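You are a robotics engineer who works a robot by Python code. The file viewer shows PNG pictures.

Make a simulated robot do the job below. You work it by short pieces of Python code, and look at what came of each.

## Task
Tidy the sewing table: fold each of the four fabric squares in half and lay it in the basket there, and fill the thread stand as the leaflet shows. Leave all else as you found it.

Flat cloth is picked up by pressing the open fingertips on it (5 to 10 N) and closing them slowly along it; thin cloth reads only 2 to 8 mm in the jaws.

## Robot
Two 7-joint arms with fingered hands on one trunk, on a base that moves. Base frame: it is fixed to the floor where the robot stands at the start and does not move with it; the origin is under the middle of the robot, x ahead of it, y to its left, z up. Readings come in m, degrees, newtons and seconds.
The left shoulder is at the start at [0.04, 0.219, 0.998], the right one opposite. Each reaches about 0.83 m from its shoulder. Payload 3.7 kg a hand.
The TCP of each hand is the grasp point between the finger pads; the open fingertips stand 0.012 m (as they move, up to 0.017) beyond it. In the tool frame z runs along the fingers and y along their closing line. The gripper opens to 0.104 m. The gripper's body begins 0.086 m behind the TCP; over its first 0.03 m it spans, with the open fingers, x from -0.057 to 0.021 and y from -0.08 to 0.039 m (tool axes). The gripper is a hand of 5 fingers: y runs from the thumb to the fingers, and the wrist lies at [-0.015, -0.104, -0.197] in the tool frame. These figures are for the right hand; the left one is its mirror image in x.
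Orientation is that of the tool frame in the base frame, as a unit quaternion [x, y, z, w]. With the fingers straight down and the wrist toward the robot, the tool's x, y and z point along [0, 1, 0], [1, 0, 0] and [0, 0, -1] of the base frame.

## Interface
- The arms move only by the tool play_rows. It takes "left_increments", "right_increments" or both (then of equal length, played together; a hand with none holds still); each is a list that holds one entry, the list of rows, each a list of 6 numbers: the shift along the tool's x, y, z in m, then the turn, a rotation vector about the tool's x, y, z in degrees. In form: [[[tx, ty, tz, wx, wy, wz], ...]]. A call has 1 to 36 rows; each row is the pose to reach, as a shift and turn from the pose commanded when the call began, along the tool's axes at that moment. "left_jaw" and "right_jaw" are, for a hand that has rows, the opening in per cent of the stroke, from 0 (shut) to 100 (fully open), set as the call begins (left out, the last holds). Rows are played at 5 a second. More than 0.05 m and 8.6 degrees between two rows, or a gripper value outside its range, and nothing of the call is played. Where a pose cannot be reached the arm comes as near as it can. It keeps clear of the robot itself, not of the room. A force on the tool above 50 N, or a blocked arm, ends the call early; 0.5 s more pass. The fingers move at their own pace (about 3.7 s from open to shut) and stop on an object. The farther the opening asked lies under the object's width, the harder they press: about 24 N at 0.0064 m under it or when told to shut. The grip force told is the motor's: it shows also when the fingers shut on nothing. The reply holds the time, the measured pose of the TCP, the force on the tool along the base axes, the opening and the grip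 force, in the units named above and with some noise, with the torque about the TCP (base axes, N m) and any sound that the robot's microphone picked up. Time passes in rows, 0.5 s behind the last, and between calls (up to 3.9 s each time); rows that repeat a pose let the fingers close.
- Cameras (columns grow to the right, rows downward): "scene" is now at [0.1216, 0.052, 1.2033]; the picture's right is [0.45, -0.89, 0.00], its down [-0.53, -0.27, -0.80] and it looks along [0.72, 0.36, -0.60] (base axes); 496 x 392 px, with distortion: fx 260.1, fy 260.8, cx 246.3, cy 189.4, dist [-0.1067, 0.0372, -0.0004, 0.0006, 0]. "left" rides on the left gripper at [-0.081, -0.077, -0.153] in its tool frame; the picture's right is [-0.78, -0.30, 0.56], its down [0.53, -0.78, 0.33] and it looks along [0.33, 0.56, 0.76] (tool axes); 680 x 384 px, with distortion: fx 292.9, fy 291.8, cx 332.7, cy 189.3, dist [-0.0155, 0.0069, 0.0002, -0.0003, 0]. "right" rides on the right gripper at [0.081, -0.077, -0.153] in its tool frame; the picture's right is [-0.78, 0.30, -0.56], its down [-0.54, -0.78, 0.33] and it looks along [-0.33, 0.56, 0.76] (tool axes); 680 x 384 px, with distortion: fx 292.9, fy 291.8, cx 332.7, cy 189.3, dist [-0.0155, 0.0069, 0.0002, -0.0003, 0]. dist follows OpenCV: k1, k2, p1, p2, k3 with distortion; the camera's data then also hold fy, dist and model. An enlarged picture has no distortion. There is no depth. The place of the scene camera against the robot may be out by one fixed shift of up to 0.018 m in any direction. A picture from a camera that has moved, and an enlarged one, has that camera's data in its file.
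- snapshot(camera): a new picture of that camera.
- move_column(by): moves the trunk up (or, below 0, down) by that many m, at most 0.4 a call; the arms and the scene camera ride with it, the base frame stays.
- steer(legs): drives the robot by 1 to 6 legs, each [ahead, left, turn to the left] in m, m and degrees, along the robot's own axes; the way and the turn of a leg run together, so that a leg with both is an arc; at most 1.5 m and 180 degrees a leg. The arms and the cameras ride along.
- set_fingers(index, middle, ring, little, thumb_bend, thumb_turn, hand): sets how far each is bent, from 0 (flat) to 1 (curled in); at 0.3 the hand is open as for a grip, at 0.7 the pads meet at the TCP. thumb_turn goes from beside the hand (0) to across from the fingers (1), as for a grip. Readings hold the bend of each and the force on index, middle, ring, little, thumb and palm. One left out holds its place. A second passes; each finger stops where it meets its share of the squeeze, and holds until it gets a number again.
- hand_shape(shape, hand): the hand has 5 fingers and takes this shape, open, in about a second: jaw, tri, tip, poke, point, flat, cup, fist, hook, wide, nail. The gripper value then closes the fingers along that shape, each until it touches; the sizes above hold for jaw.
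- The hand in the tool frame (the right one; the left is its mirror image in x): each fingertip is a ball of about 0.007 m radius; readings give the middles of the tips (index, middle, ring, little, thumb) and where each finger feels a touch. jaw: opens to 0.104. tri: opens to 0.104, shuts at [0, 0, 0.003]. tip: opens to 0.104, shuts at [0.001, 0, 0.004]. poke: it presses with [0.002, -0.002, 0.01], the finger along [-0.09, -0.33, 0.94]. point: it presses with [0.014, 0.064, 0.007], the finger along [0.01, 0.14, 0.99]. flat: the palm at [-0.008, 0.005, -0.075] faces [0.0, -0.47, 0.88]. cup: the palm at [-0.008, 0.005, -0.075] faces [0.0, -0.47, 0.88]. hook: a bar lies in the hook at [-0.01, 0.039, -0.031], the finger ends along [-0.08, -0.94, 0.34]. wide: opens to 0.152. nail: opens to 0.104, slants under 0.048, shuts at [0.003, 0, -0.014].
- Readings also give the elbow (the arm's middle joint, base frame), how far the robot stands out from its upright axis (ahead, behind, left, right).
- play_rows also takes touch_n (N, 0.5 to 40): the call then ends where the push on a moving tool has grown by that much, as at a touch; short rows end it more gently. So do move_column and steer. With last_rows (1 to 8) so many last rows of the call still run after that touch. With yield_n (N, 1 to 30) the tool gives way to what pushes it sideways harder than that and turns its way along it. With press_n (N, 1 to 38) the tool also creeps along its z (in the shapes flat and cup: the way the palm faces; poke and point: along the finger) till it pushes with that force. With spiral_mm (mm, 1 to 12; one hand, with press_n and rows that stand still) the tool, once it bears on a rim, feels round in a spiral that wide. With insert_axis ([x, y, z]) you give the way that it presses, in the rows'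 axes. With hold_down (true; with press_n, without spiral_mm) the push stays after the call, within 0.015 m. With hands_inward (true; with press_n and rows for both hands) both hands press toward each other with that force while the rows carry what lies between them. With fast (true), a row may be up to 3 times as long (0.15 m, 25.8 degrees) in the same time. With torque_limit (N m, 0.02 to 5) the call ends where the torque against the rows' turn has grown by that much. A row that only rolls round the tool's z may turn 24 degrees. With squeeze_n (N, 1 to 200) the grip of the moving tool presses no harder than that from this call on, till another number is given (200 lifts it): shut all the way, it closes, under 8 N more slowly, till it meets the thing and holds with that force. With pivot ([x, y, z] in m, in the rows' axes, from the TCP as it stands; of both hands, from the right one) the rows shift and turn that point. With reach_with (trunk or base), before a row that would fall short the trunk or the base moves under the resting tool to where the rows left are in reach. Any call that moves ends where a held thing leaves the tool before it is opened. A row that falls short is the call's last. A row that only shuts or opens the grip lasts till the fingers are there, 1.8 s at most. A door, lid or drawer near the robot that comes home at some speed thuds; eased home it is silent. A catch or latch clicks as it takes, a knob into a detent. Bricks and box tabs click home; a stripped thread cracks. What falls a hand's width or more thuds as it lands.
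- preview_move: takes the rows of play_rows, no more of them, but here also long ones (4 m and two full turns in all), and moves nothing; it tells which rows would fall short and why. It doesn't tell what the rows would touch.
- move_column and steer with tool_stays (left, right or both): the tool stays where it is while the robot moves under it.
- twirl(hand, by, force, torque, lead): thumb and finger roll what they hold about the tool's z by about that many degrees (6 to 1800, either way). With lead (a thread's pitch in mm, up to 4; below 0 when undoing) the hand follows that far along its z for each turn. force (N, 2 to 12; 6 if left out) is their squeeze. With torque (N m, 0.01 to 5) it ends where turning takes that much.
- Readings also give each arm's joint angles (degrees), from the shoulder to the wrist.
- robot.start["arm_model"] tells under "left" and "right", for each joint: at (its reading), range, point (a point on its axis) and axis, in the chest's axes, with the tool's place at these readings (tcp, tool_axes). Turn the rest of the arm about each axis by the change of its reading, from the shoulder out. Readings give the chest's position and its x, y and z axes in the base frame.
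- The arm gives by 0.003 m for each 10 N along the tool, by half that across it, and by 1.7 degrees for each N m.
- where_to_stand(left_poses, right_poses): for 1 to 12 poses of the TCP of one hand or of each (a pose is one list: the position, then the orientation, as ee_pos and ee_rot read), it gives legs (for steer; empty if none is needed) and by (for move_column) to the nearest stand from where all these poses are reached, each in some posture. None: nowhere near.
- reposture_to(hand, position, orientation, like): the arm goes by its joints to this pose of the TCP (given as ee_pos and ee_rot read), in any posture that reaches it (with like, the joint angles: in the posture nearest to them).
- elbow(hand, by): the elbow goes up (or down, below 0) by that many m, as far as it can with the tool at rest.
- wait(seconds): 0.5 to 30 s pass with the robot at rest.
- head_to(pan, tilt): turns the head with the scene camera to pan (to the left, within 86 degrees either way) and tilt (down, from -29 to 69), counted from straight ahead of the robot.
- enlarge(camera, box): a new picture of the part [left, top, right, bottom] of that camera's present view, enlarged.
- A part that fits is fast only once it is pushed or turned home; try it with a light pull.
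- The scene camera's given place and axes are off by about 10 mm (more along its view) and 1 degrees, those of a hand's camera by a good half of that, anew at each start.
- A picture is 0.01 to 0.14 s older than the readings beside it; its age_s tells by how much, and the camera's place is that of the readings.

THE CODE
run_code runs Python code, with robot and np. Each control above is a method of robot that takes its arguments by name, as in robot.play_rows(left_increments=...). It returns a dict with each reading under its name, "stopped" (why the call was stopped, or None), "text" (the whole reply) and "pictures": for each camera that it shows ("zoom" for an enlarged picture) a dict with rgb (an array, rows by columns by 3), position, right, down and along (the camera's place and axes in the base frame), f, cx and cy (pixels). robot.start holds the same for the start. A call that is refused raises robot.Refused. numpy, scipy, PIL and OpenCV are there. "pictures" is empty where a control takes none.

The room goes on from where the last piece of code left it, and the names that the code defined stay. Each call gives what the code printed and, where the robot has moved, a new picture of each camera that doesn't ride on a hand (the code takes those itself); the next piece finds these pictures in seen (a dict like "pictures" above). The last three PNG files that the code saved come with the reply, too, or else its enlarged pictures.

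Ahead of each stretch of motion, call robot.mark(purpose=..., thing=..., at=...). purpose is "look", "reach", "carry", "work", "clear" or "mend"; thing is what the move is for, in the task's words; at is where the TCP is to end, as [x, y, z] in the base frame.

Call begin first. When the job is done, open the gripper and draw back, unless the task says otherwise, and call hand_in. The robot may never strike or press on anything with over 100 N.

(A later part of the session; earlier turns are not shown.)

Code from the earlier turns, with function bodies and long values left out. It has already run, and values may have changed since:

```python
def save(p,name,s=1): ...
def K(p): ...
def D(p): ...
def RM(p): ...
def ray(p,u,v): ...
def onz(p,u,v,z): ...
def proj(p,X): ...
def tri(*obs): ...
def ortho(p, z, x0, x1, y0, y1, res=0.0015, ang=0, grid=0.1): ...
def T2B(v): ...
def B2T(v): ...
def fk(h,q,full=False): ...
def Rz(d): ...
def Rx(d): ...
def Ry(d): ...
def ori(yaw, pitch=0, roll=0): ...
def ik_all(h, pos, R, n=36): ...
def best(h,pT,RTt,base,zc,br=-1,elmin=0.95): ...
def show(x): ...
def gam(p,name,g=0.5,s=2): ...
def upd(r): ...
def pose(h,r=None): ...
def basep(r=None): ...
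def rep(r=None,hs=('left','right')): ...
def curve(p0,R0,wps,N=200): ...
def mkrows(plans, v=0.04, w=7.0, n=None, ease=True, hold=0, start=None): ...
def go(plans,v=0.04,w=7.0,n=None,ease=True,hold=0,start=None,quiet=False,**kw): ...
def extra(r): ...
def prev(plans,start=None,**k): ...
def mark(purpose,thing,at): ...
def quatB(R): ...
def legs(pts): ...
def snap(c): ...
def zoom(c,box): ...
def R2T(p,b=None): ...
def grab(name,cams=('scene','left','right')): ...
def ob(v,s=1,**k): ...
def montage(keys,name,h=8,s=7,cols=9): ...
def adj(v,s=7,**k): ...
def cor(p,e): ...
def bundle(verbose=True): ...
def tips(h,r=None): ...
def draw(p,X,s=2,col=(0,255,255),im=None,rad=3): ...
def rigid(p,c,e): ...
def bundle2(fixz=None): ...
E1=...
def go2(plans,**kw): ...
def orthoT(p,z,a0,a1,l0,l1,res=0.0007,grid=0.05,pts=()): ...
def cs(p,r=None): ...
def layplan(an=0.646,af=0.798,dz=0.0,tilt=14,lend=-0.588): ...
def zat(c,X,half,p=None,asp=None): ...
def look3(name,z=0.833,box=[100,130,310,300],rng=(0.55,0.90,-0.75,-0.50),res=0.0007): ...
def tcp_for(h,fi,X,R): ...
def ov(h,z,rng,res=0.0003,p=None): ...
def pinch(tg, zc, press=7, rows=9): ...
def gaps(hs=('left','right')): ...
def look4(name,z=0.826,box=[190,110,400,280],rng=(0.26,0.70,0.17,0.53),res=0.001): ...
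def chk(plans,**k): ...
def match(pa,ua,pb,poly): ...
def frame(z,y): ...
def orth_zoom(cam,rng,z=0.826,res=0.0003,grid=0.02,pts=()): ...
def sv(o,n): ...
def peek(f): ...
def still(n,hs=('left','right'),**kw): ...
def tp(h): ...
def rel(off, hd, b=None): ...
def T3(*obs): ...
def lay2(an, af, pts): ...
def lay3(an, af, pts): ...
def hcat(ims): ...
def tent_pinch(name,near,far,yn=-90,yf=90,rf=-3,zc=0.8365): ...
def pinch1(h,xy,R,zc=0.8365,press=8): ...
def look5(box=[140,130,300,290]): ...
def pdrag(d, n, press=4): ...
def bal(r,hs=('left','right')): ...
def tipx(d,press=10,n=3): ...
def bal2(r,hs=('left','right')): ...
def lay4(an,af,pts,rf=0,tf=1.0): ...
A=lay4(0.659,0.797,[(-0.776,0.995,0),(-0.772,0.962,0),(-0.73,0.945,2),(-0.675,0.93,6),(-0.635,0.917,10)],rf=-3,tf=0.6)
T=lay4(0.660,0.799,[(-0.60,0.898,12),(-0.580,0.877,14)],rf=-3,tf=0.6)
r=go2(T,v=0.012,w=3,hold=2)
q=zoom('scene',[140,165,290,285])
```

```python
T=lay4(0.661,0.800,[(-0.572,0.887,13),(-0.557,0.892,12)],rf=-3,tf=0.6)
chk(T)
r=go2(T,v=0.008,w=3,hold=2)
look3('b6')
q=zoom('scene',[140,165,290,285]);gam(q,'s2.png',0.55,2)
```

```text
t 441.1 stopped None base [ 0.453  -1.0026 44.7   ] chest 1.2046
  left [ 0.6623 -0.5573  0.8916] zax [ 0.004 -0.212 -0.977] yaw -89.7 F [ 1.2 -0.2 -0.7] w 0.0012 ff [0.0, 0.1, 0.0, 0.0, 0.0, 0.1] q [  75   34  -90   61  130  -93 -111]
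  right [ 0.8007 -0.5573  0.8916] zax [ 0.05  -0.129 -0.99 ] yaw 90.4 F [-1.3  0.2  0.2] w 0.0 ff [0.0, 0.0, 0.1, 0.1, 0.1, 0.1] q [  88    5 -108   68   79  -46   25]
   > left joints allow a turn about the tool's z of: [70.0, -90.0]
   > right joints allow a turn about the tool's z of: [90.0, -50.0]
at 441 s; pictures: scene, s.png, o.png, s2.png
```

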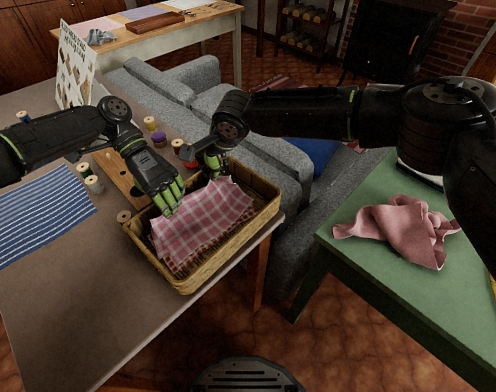

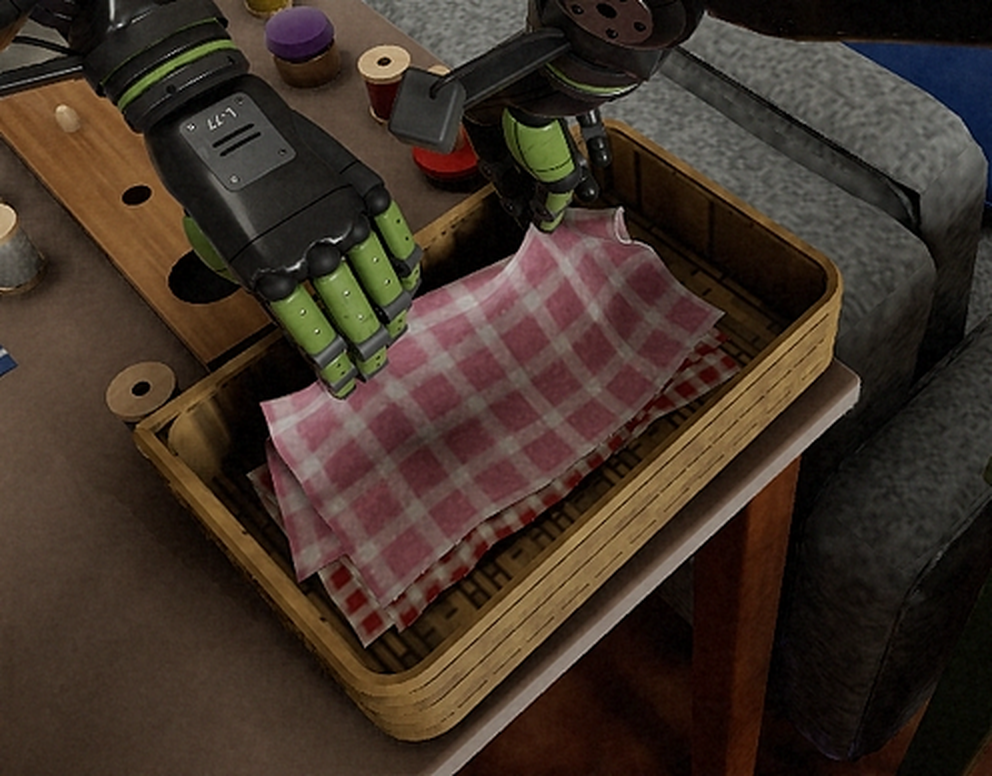

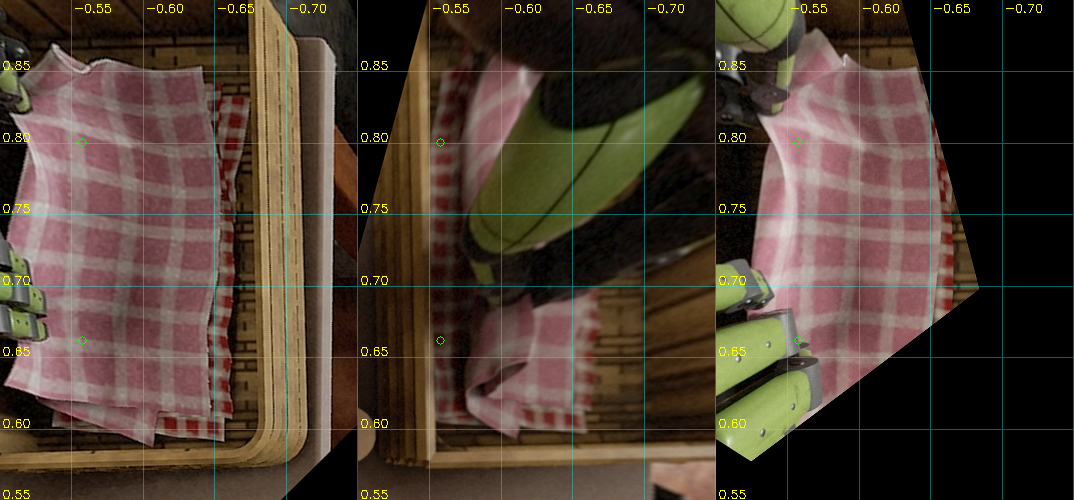

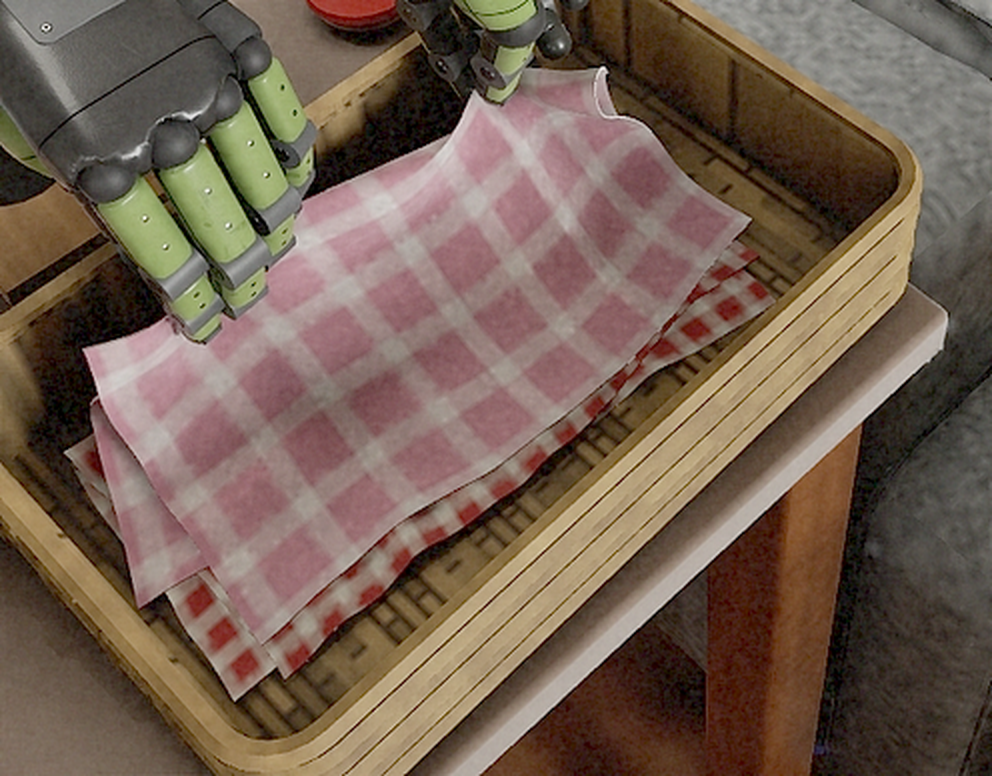

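```python
q4=zoom('left',[290,140,450,300]);gam(q4,'l.png',0.5,2)
q3=zoom('scene',[140,205,200,275]);gam(q3,'s2.png',0.5,2)
q5=zoom('scene',[215,165,275,225]);gam(q5,'s3.png',0.5,2)
```

```text
at 441 s; pictures: l.png, s2.png, s3.png
```

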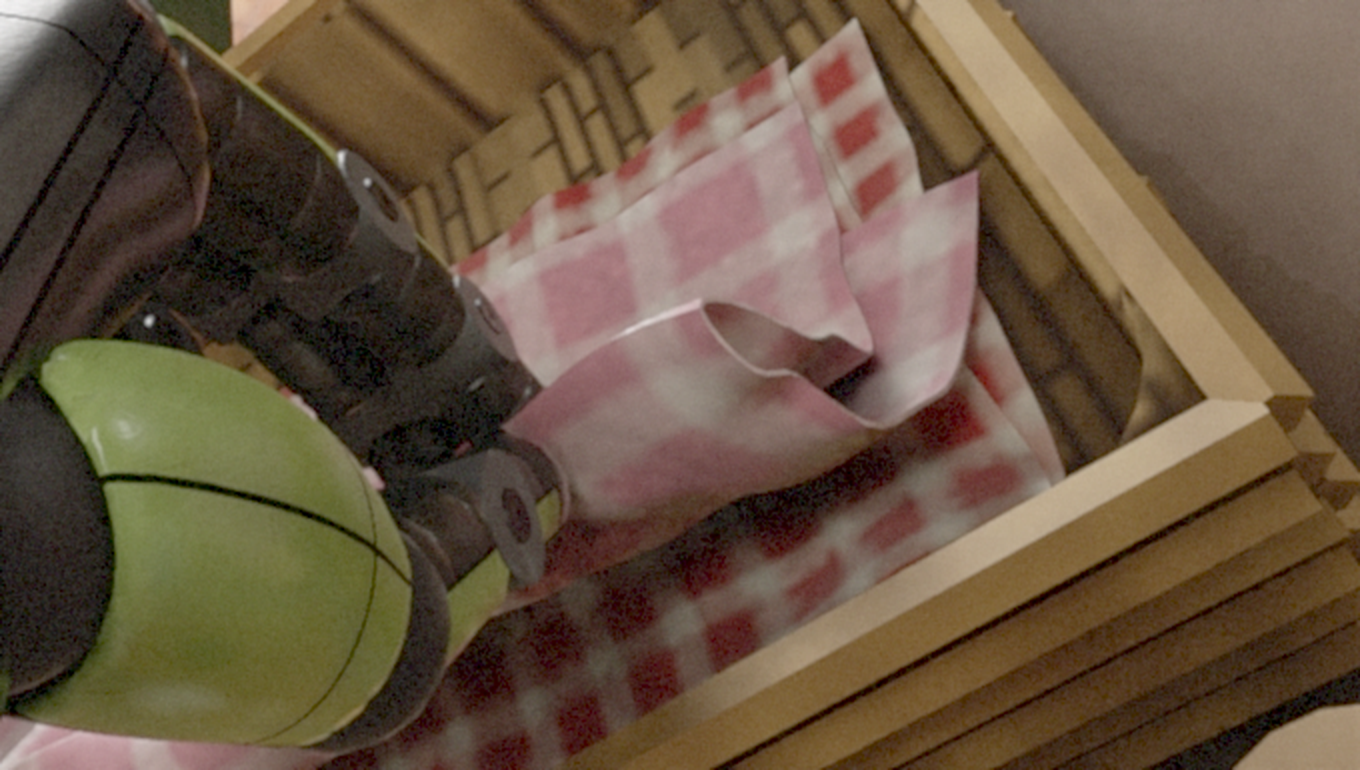

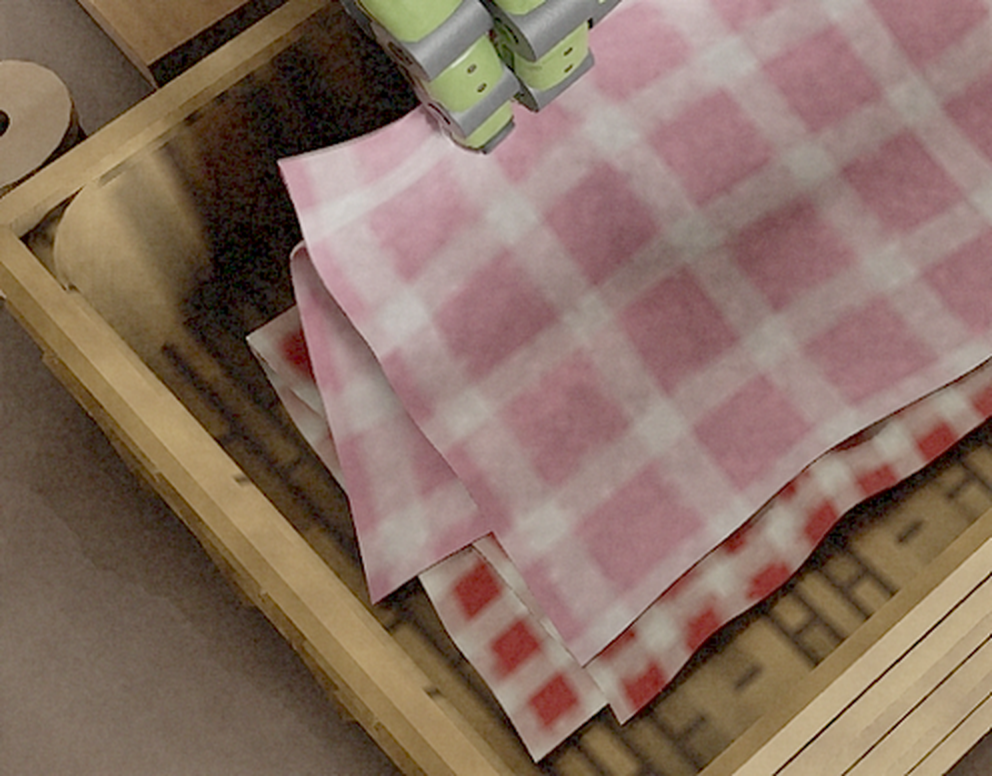

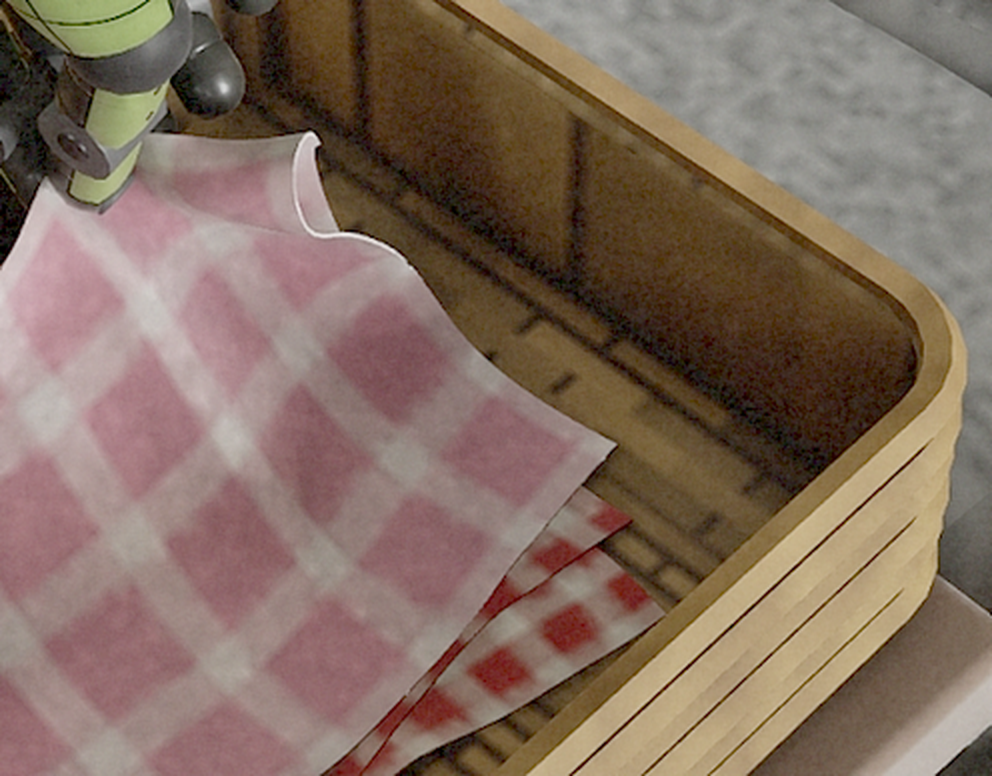

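```python
mark('mend','pink fabric square',[0.664,-0.612,0.875])
def lay5(pts,rf=-3,tf=0.6,ac=0.732,d=0.1375):
    L=[];R_=[]
    for ln,zn,lf,zf,t in pts:
        da=np.sqrt(d**2-(ln-lf)**2-(zn-zf)**2)
        yaw=np.degrees(np.arctan2(lf-ln,da))*0.6
        L.append((np.array([ac-da/2,ln,zn]),ori(-90+yaw,t)));R_.append((np.array([ac+da/2,lf,zf]),ori(90+yaw,-t*tf,rf)))
    return {'left':L,'right':R_}
A=lay5([(-0.595,0.93,-0.595,0.93,6),(-0.65,0.966,-0.65,0.962,0),(-0.706,0.968,-0.716,0.962,0)])
chk(A)
r=go2(A,v=0.018,w=3,hold=2)
q,pl,pr=look5([140,150,320,305])
```

```text
t 445.0 stopped None base [ 0.453  -1.0026 44.7   ] chest 1.2036
  left [ 0.6648 -0.7065  0.968 ] zax [ 0.003 -0.006 -1.   ] yaw -92.3 F [ 0.5 -0.3 -0.4] w 0.0016 ff [0.0, 0.1, 0.0, 0.1, 0.0, 0.0] q [ 87  36 -93 103 123 -74 -76]
  right [ 0.8012 -0.716   0.9615] zax [ 0.053 -0.007 -0.999] yaw 87.7 F [-1.1  0.1  0.3] w 0.0 ff [0.0, 0.0, 0.1, 0.0, 0.0, 0.0] q [ 100   35 -110  118   58  -50   53]
   > left joints allow a turn about the tool's z of: [100.0, -200.0]
   > right joints allow a turn about the tool's z of: [100.0, -190.0]
at 445 s; pictures: scene, s.png, l.png, r.png
```

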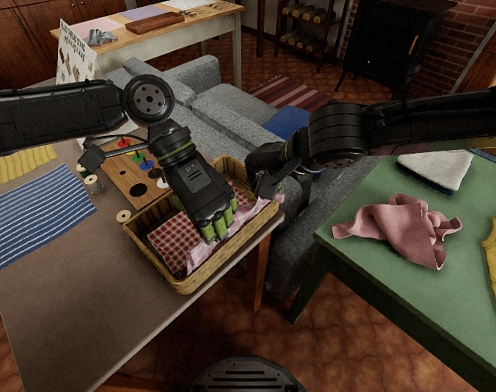

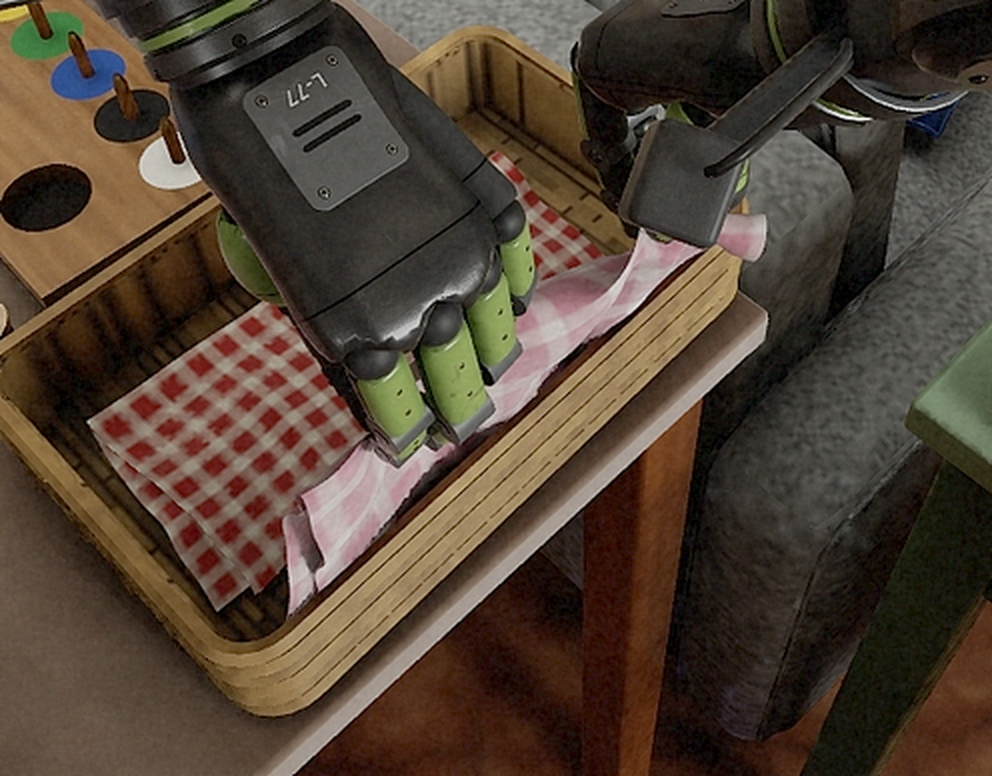

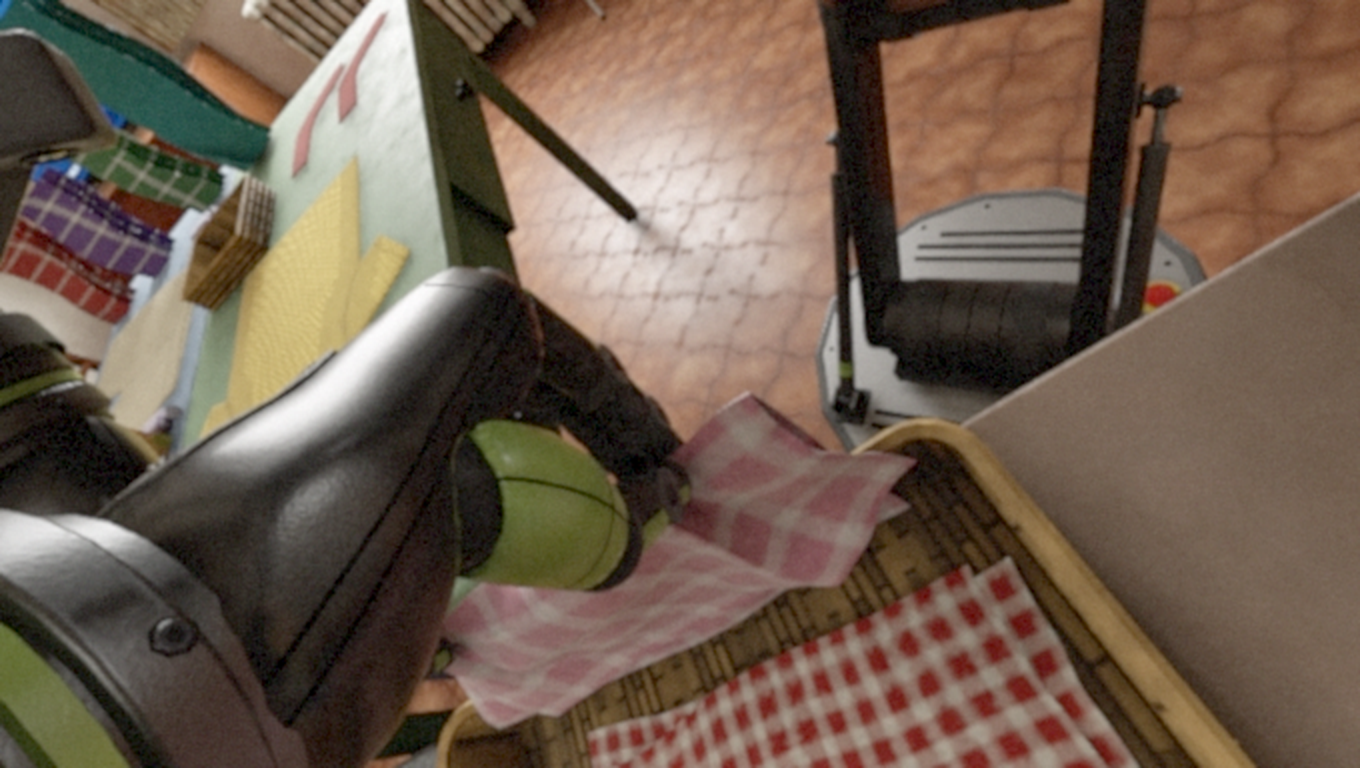

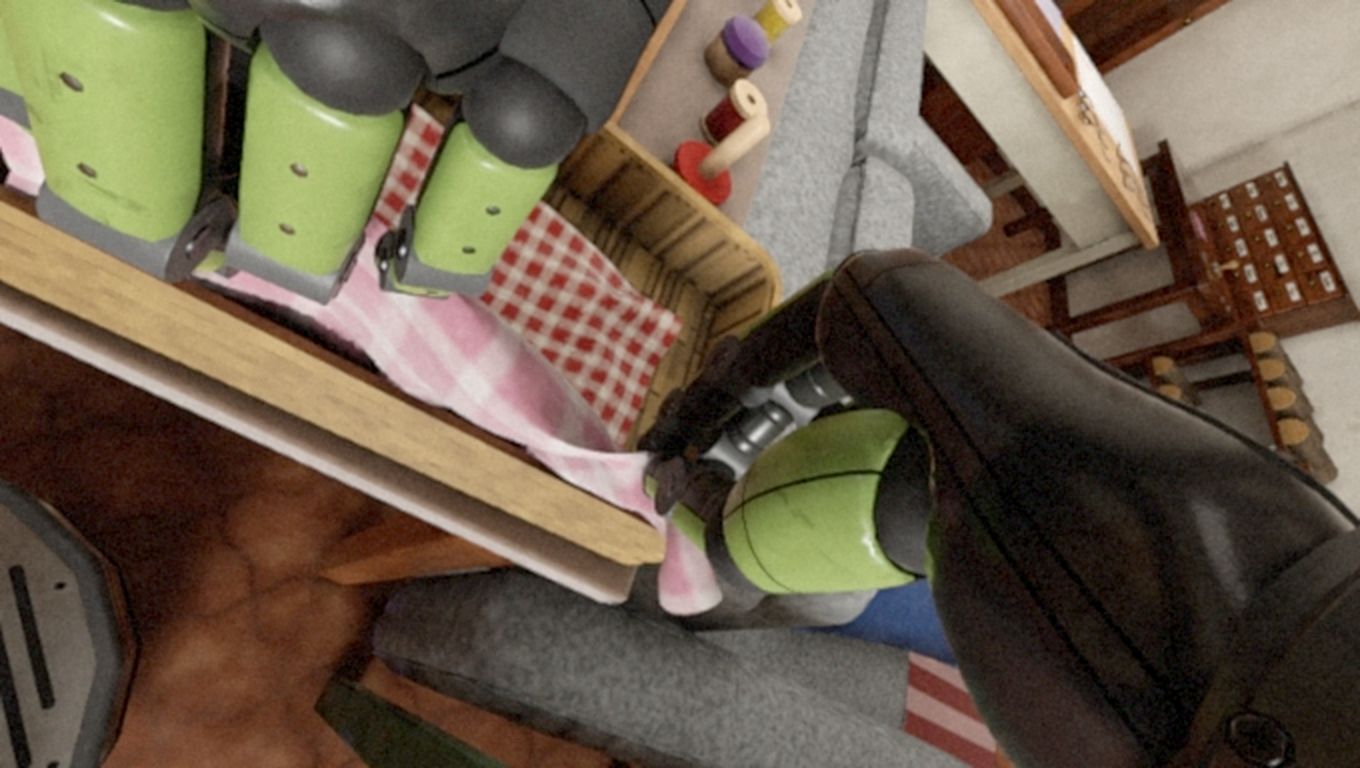

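```python
cq=cs(q);cl=cor(pl,E1['l'])
print('near L',T3((cq,286/2,618/2),(cl,918/2,461/2)))
for z in (0.835,0.845,0.855): print(z,'near R',B2T(onz(cl,910/2,506/2,z)),'far L',B2T(onz(cl,556/2,716/2,z)),B2T(onz(cl,497/2,728/2,z)))
q4=zoom('left',[200,180,480,384]);gam(q4,'l.png',0.5,2)
```

```text
near L (array([ 0.6038, -0.7002,  0.88  ]), [0.0013, 0.0013])
0.835 near R [ 0.6195 -0.6983  0.835 ] far L [ 0.8521 -0.6939  0.835 ] [ 0.9002 -0.7045  0.835 ]
0.845 near R [ 0.6184 -0.6957  0.845 ] far L [ 0.8429 -0.6915  0.845 ] [ 0.8893 -0.7017  0.845 ]
0.855 near R [ 0.6174 -0.6932  0.855 ] far L [ 0.8337 -0.689   0.855 ] [ 0.8784 -0.699   0.855 ]
at 445 s; pictures: l.png
```

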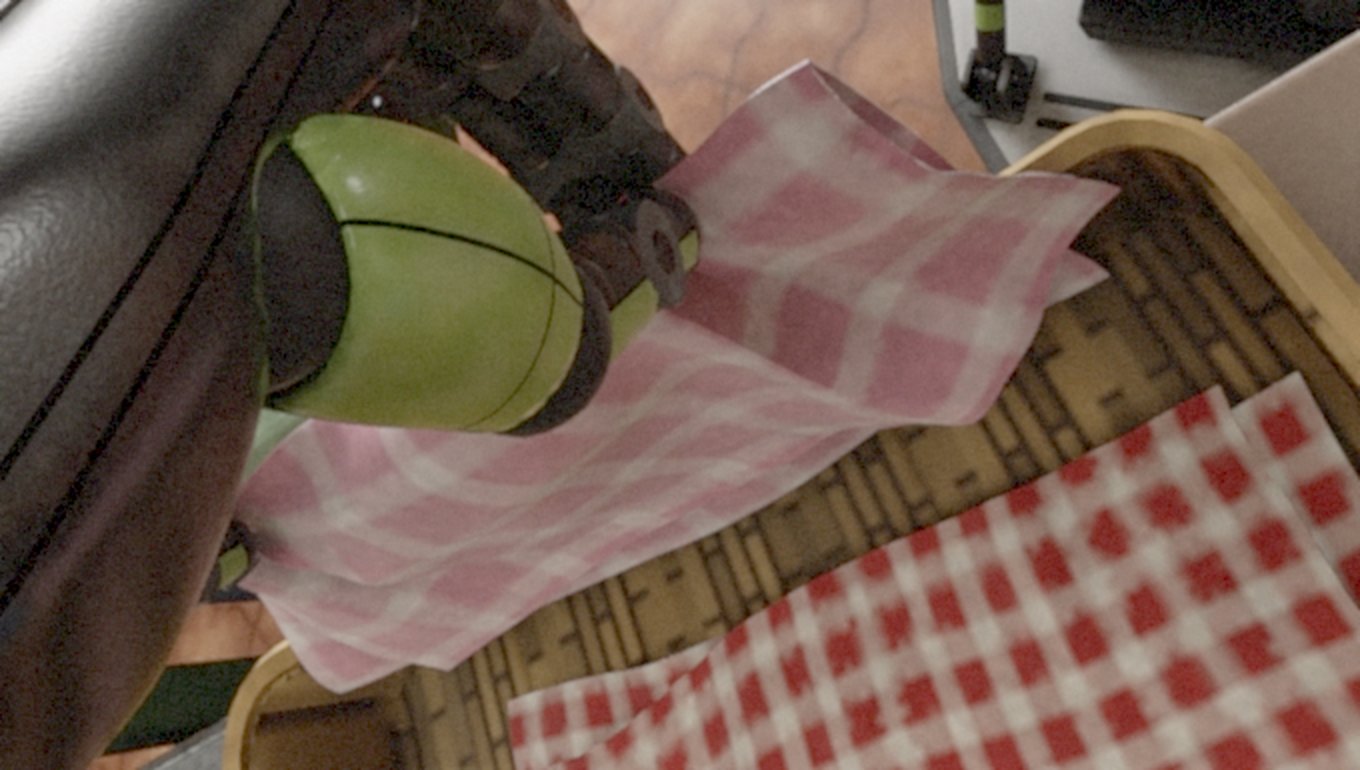

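```python
A=lay5([(-0.690,0.950,-0.702,0.955,0),(-0.686,0.934,-0.695,0.942,0),(-0.684,0.920,-0.678,0.928,0)])
B=lay5([(-0.660,0.903,-0.645,0.908,5),(-0.63,0.886,-0.61,0.890,11),(-0.610,0.874,-0.587,0.878,14)])
chk({h:A[h]+B[h] for h in A})
r=go2(A,v=0.01,w=3)
q4=zoom('left',[200,140,480,384]);gam(q4,'l.png',0.5,2)
r=go2(B,v=0.012,w=3,hold=2)
ims=[orth_zoom(c,(0.57,0.89,-0.72,-0.51),z=0.838,res=0.0005,grid=0.05) for c in ('scene','left','right')]
sv(hcat(ims),'o.png')
q=zoom('scene',[140,165,290,285]);gam(q,'s2.png',0.55,2)
```

```text
t 447.4 stopped None base [ 0.453  -1.0026 44.7   ] chest 1.2038
  left [ 0.6643 -0.6843  0.919 ] zax [ 0.003  0.001 -1.   ] yaw -88.4 F [ 0.5  0.3 -0.8] w 0.0016 ff [0.0, 0.0, 0.0, 0.0, 0.0, 0.1] q [ 83  37 -96 100 119 -70 -80]
  right [ 0.8018 -0.678   0.9276] zax [ 0.055  0.005 -0.998] yaw 91.5 F [-0.6  0.5  0.2] w 0.0 ff [0.0, 0.0, 0.1, 0.0, 0.0, 0.0] q [  96   29 -112  108   57  -43   49]
   > left joints allow a turn about the tool's z of: [90.0, -200.0]
   > right joints allow a turn about the tool's z of: [100.0, -20.0]
t 450.9 stopped None base [ 0.453  -1.0026 44.7   ] chest 1.2035
  left [ 0.6658 -0.6102  0.8732] zax [ 0.024 -0.242 -0.97 ] yaw -84.1 F [ 0.3  0.1 -0.3] w 0.0012 ff [0.0, 0.1, 0.1, 0.0, 0.1, 0.1] q [  72   37  -91   74  131  -81 -102]
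  right [ 0.8009 -0.5867  0.8769] zax [ 0.063 -0.136 -0.989] yaw 96.3 F [-0.8  0.   0. ] w 0.0 ff [0.0, 0.1, 0.1, 0.1, 0.0, 0.0] q [  89    9 -112   75   82  -42   21]
   > left joints allow a turn about the tool's z of: [90.0, -70.0]
   > right joints allow a turn about the tool's z of: [100.0, -60.0]
at 451 s; pictures: scene, l.png, o.png, s2.png
```

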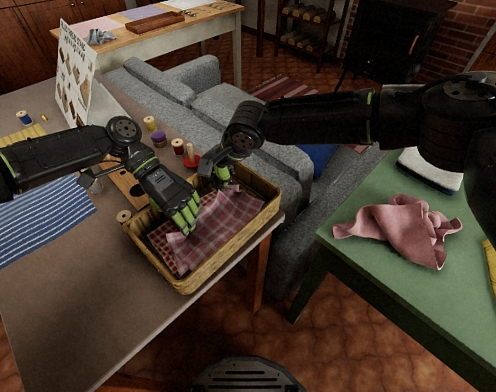

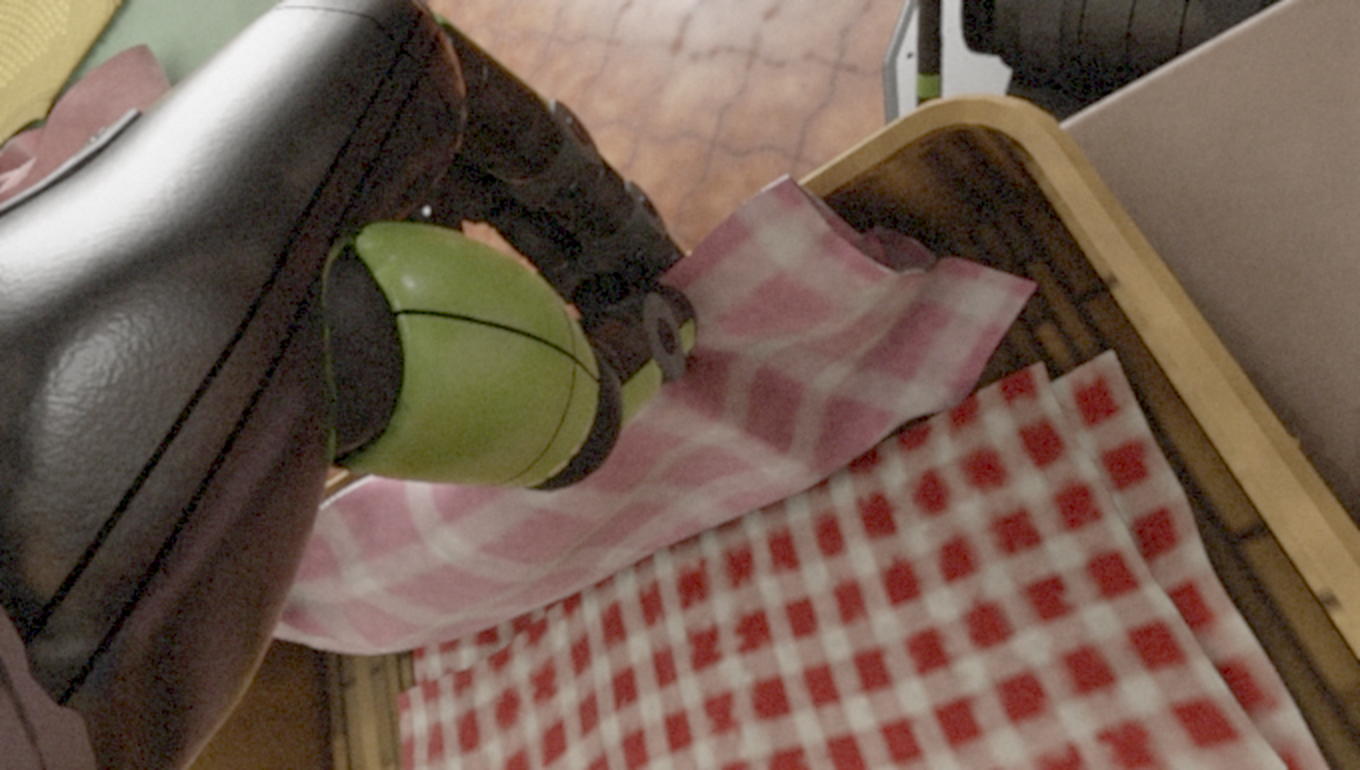

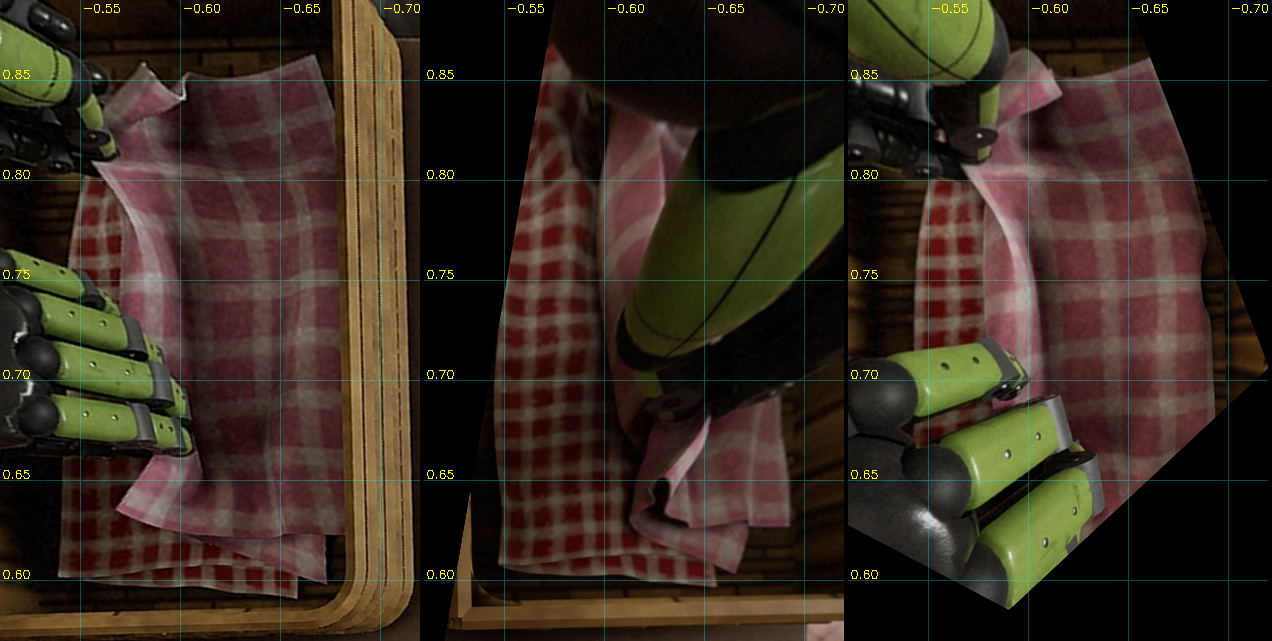

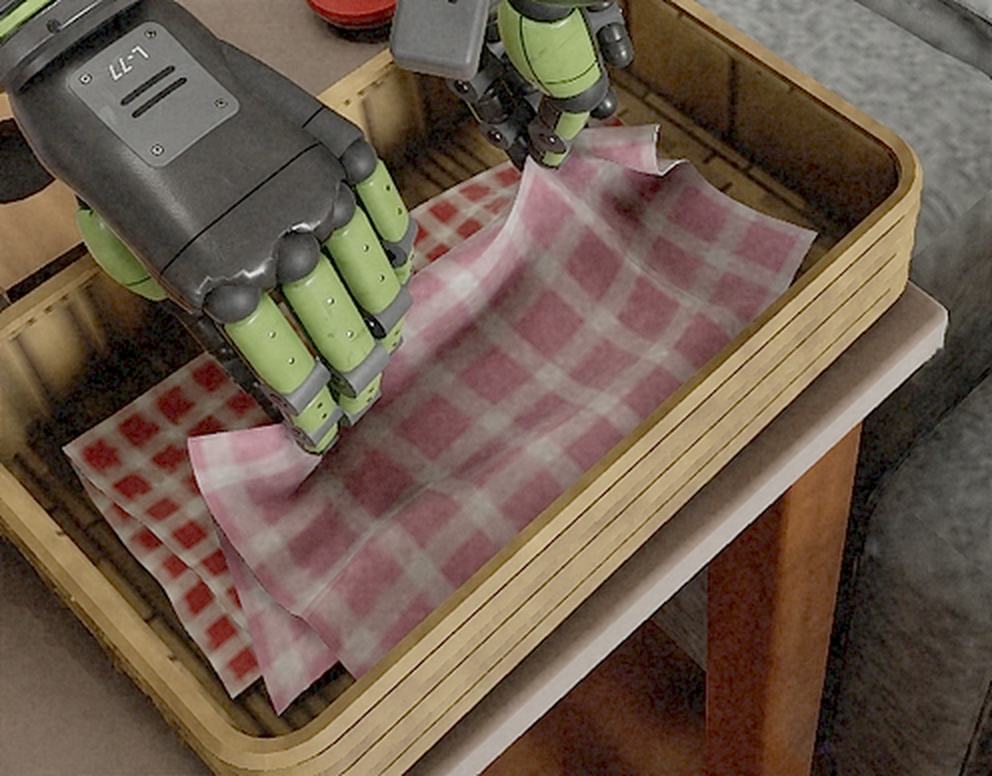

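```python
mark('clear','pink fabric square',[0.66,-0.66,1.03])
r=still(5,left_jaw=26,right_jaw=24)
A={'left':[(np.array([0.666,-0.607,0.897]),ori(-85,12)),(np.array([0.662,-0.615,0.94]),ori(-88,6)),(np.array([0.645,-0.67,1.02]),ori(-90))],
   'right':[(np.array([0.801,-0.587,0.90]),ori(95,-7,-3)),(np.array([0.803,-0.605,0.94]),ori(92,-4)),(np.array([0.805,-0.67,1.02]),ori(90))]}
chk(A)
r=go2(A,v=0.02,w=4)
ims=[orth_zoom(c,(0.57,0.89,-0.72,-0.51),z=0.838,res=0.0005,grid=0.05) for c in ('scene','left','right')]
sv(hcat(ims),'o.png')
q=zoom('scene',[140,165,290,285]);gam(q,'s2.png',0.55,2)
```

```text
t 456.0 stopped None base [ 0.453  -1.0026 44.7   ] chest 1.2069
  left [ 0.6468 -0.6713  1.0197] zax [ 0.    -0.004 -1.   ] yaw -89.7 F [ 0.3  0.1 -0.3] w 0.028 ff [0.1, 0.0, 0.0, 0.0, 0.0, 0.0] q [ 91  42 -89 103 127 -81 -76]
  right [ 0.8065 -0.6705  1.0199] zax [-0.001 -0.002 -1.   ] yaw 90.0 F [-0.8  0.2 -0.1] w 0.0236 ff [0.0, 0.0, 0.0, 0.0, 0.0, 0.1] q [ 105   30 -107  107   77  -47   39]
   > left joints allow a turn about the tool's z of: [120.0, -210.0]
   > right joints allow a turn about the tool's z of: [110.0, -170.0]
at 456 s; pictures: scene, o.png, s2.png
```

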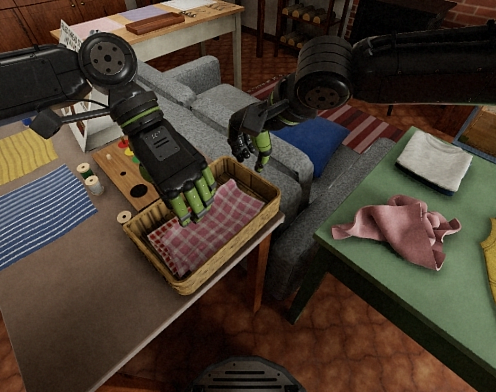

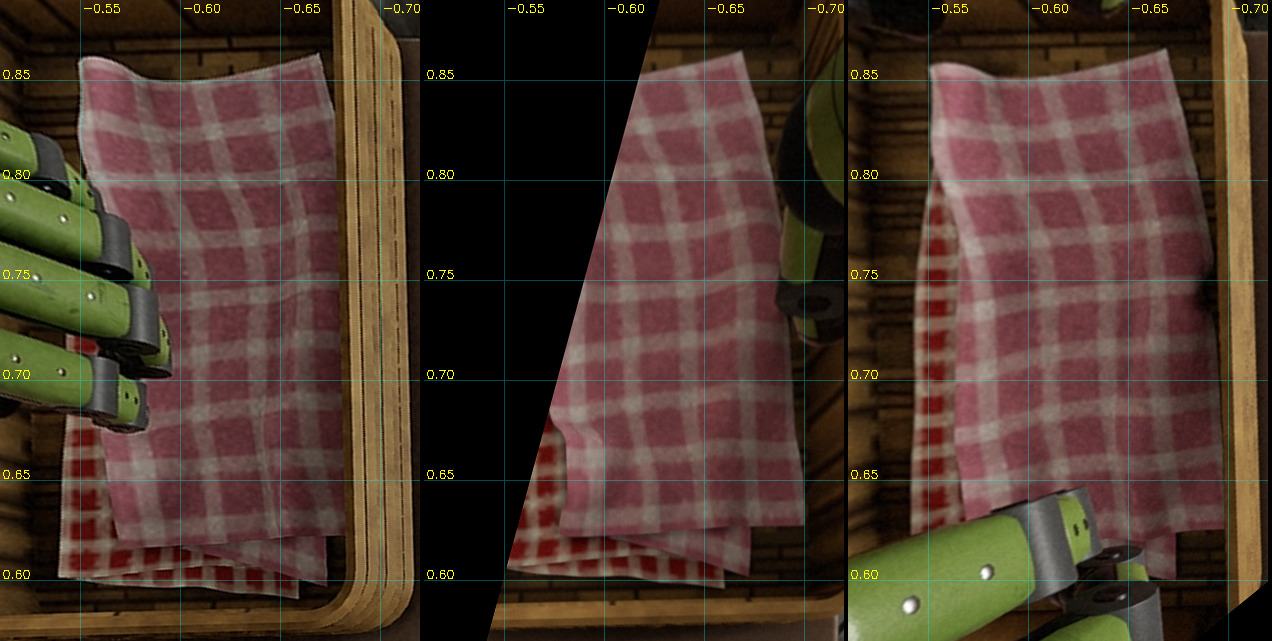

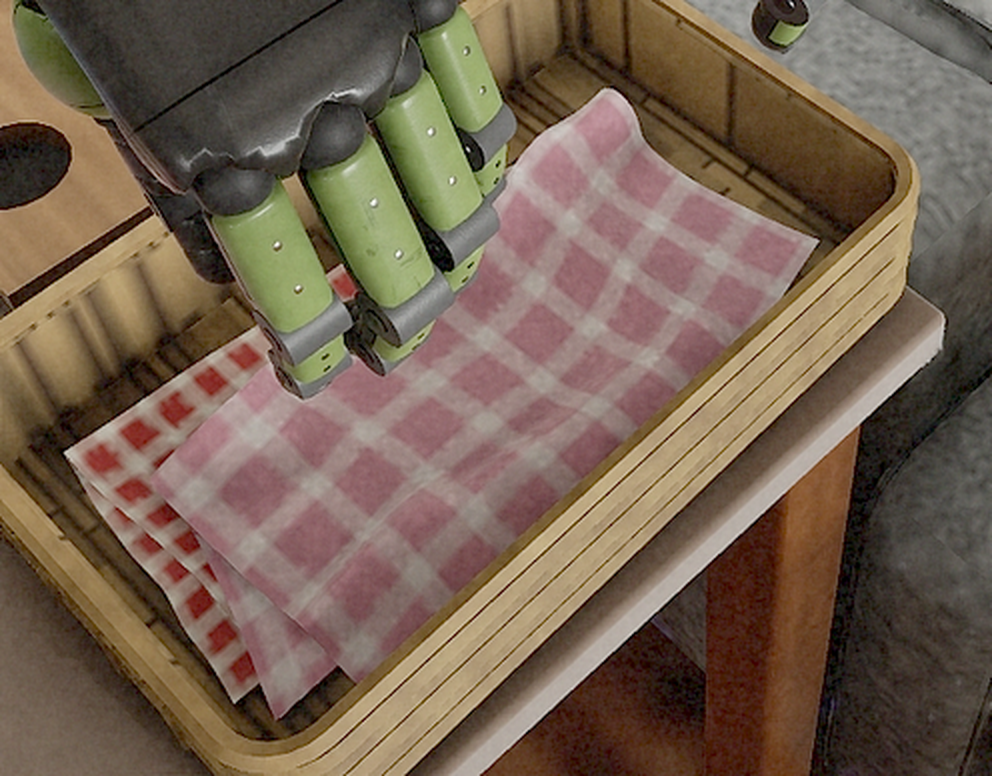

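```python
mark('mend','pink fabric square',[0.625,-0.62,0.845])
r=robot.hand_shape(shape='point',hand='left');upd(r)
print(r['left_fingertips'])
Rp=ori(-90,-8,7)
tipP=np.array([-0.014,0.064,0.007])
def tcpP(X,R=Rp): return np.array(X)-R@tipP
X0=np.array([0.609,-0.668,0.833])
print(tcpP(X0))
for t_ in r['left_fingertips']: print(np.round(tcpP(X0)+Rp@np.array(t_),4))
A={'left':[(tcpP([0.611,-0.668,0.93]),Rp),(tcpP([0.610,-0.668,0.86]),Rp)]}
chk({'left':A['left']+[(tcpP(X0),Rp)]})
r=go2(A,v=0.02,w=4)
q4=zoom('left',[250,60,520,260]);gam(q4,'l.png',0.5,2)
q3=zoom('scene',[145,215,215,285]);gam(q3,'s2.png',0.5,2)
o=orth_zoom('left',(0.57,0.68,-0.72,-0.60),z=0.835,res=0.0002,grid=0.01,pts=tp('left'));sv(o,'o.png')
```

```text
[[-0.0137, 0.0646, -0.0012], [0.0102, -0.007, -0.0547], [0.025, -0.0105, -0.0558], [0.0367, -0.0104, -0.0612], [-0.0173, 0.0328, -0.0266]]
[ 0.622  -0.6058  0.8505]
[ 0.6083 -0.6697  0.841 ]
[ 0.6255 -0.6066  0.9064]
[ 0.6401 -0.6036  0.9098]
[ 0.651  -0.6046  0.9165]
[ 0.6016 -0.6417  0.87  ]
t 460.2 stopped None base [ 0.453  -1.0026 44.7   ] chest 1.2042
  left [ 0.6241 -0.6067  0.8768] zax [ 0.124  0.134 -0.983] yaw -90.8 F [ 0.1 -0.2 -0.2] w 0.096 ff [0.0, 0.0, 0.1, 0.1, 0.0, 0.0] q [ 79  49 -97 102 110 -68 -93]
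   > left joints allow a turn about the tool's z of: [150.0, -170.0]
at 460 s; pictures: scene, l.png, s2.png, o.png
```

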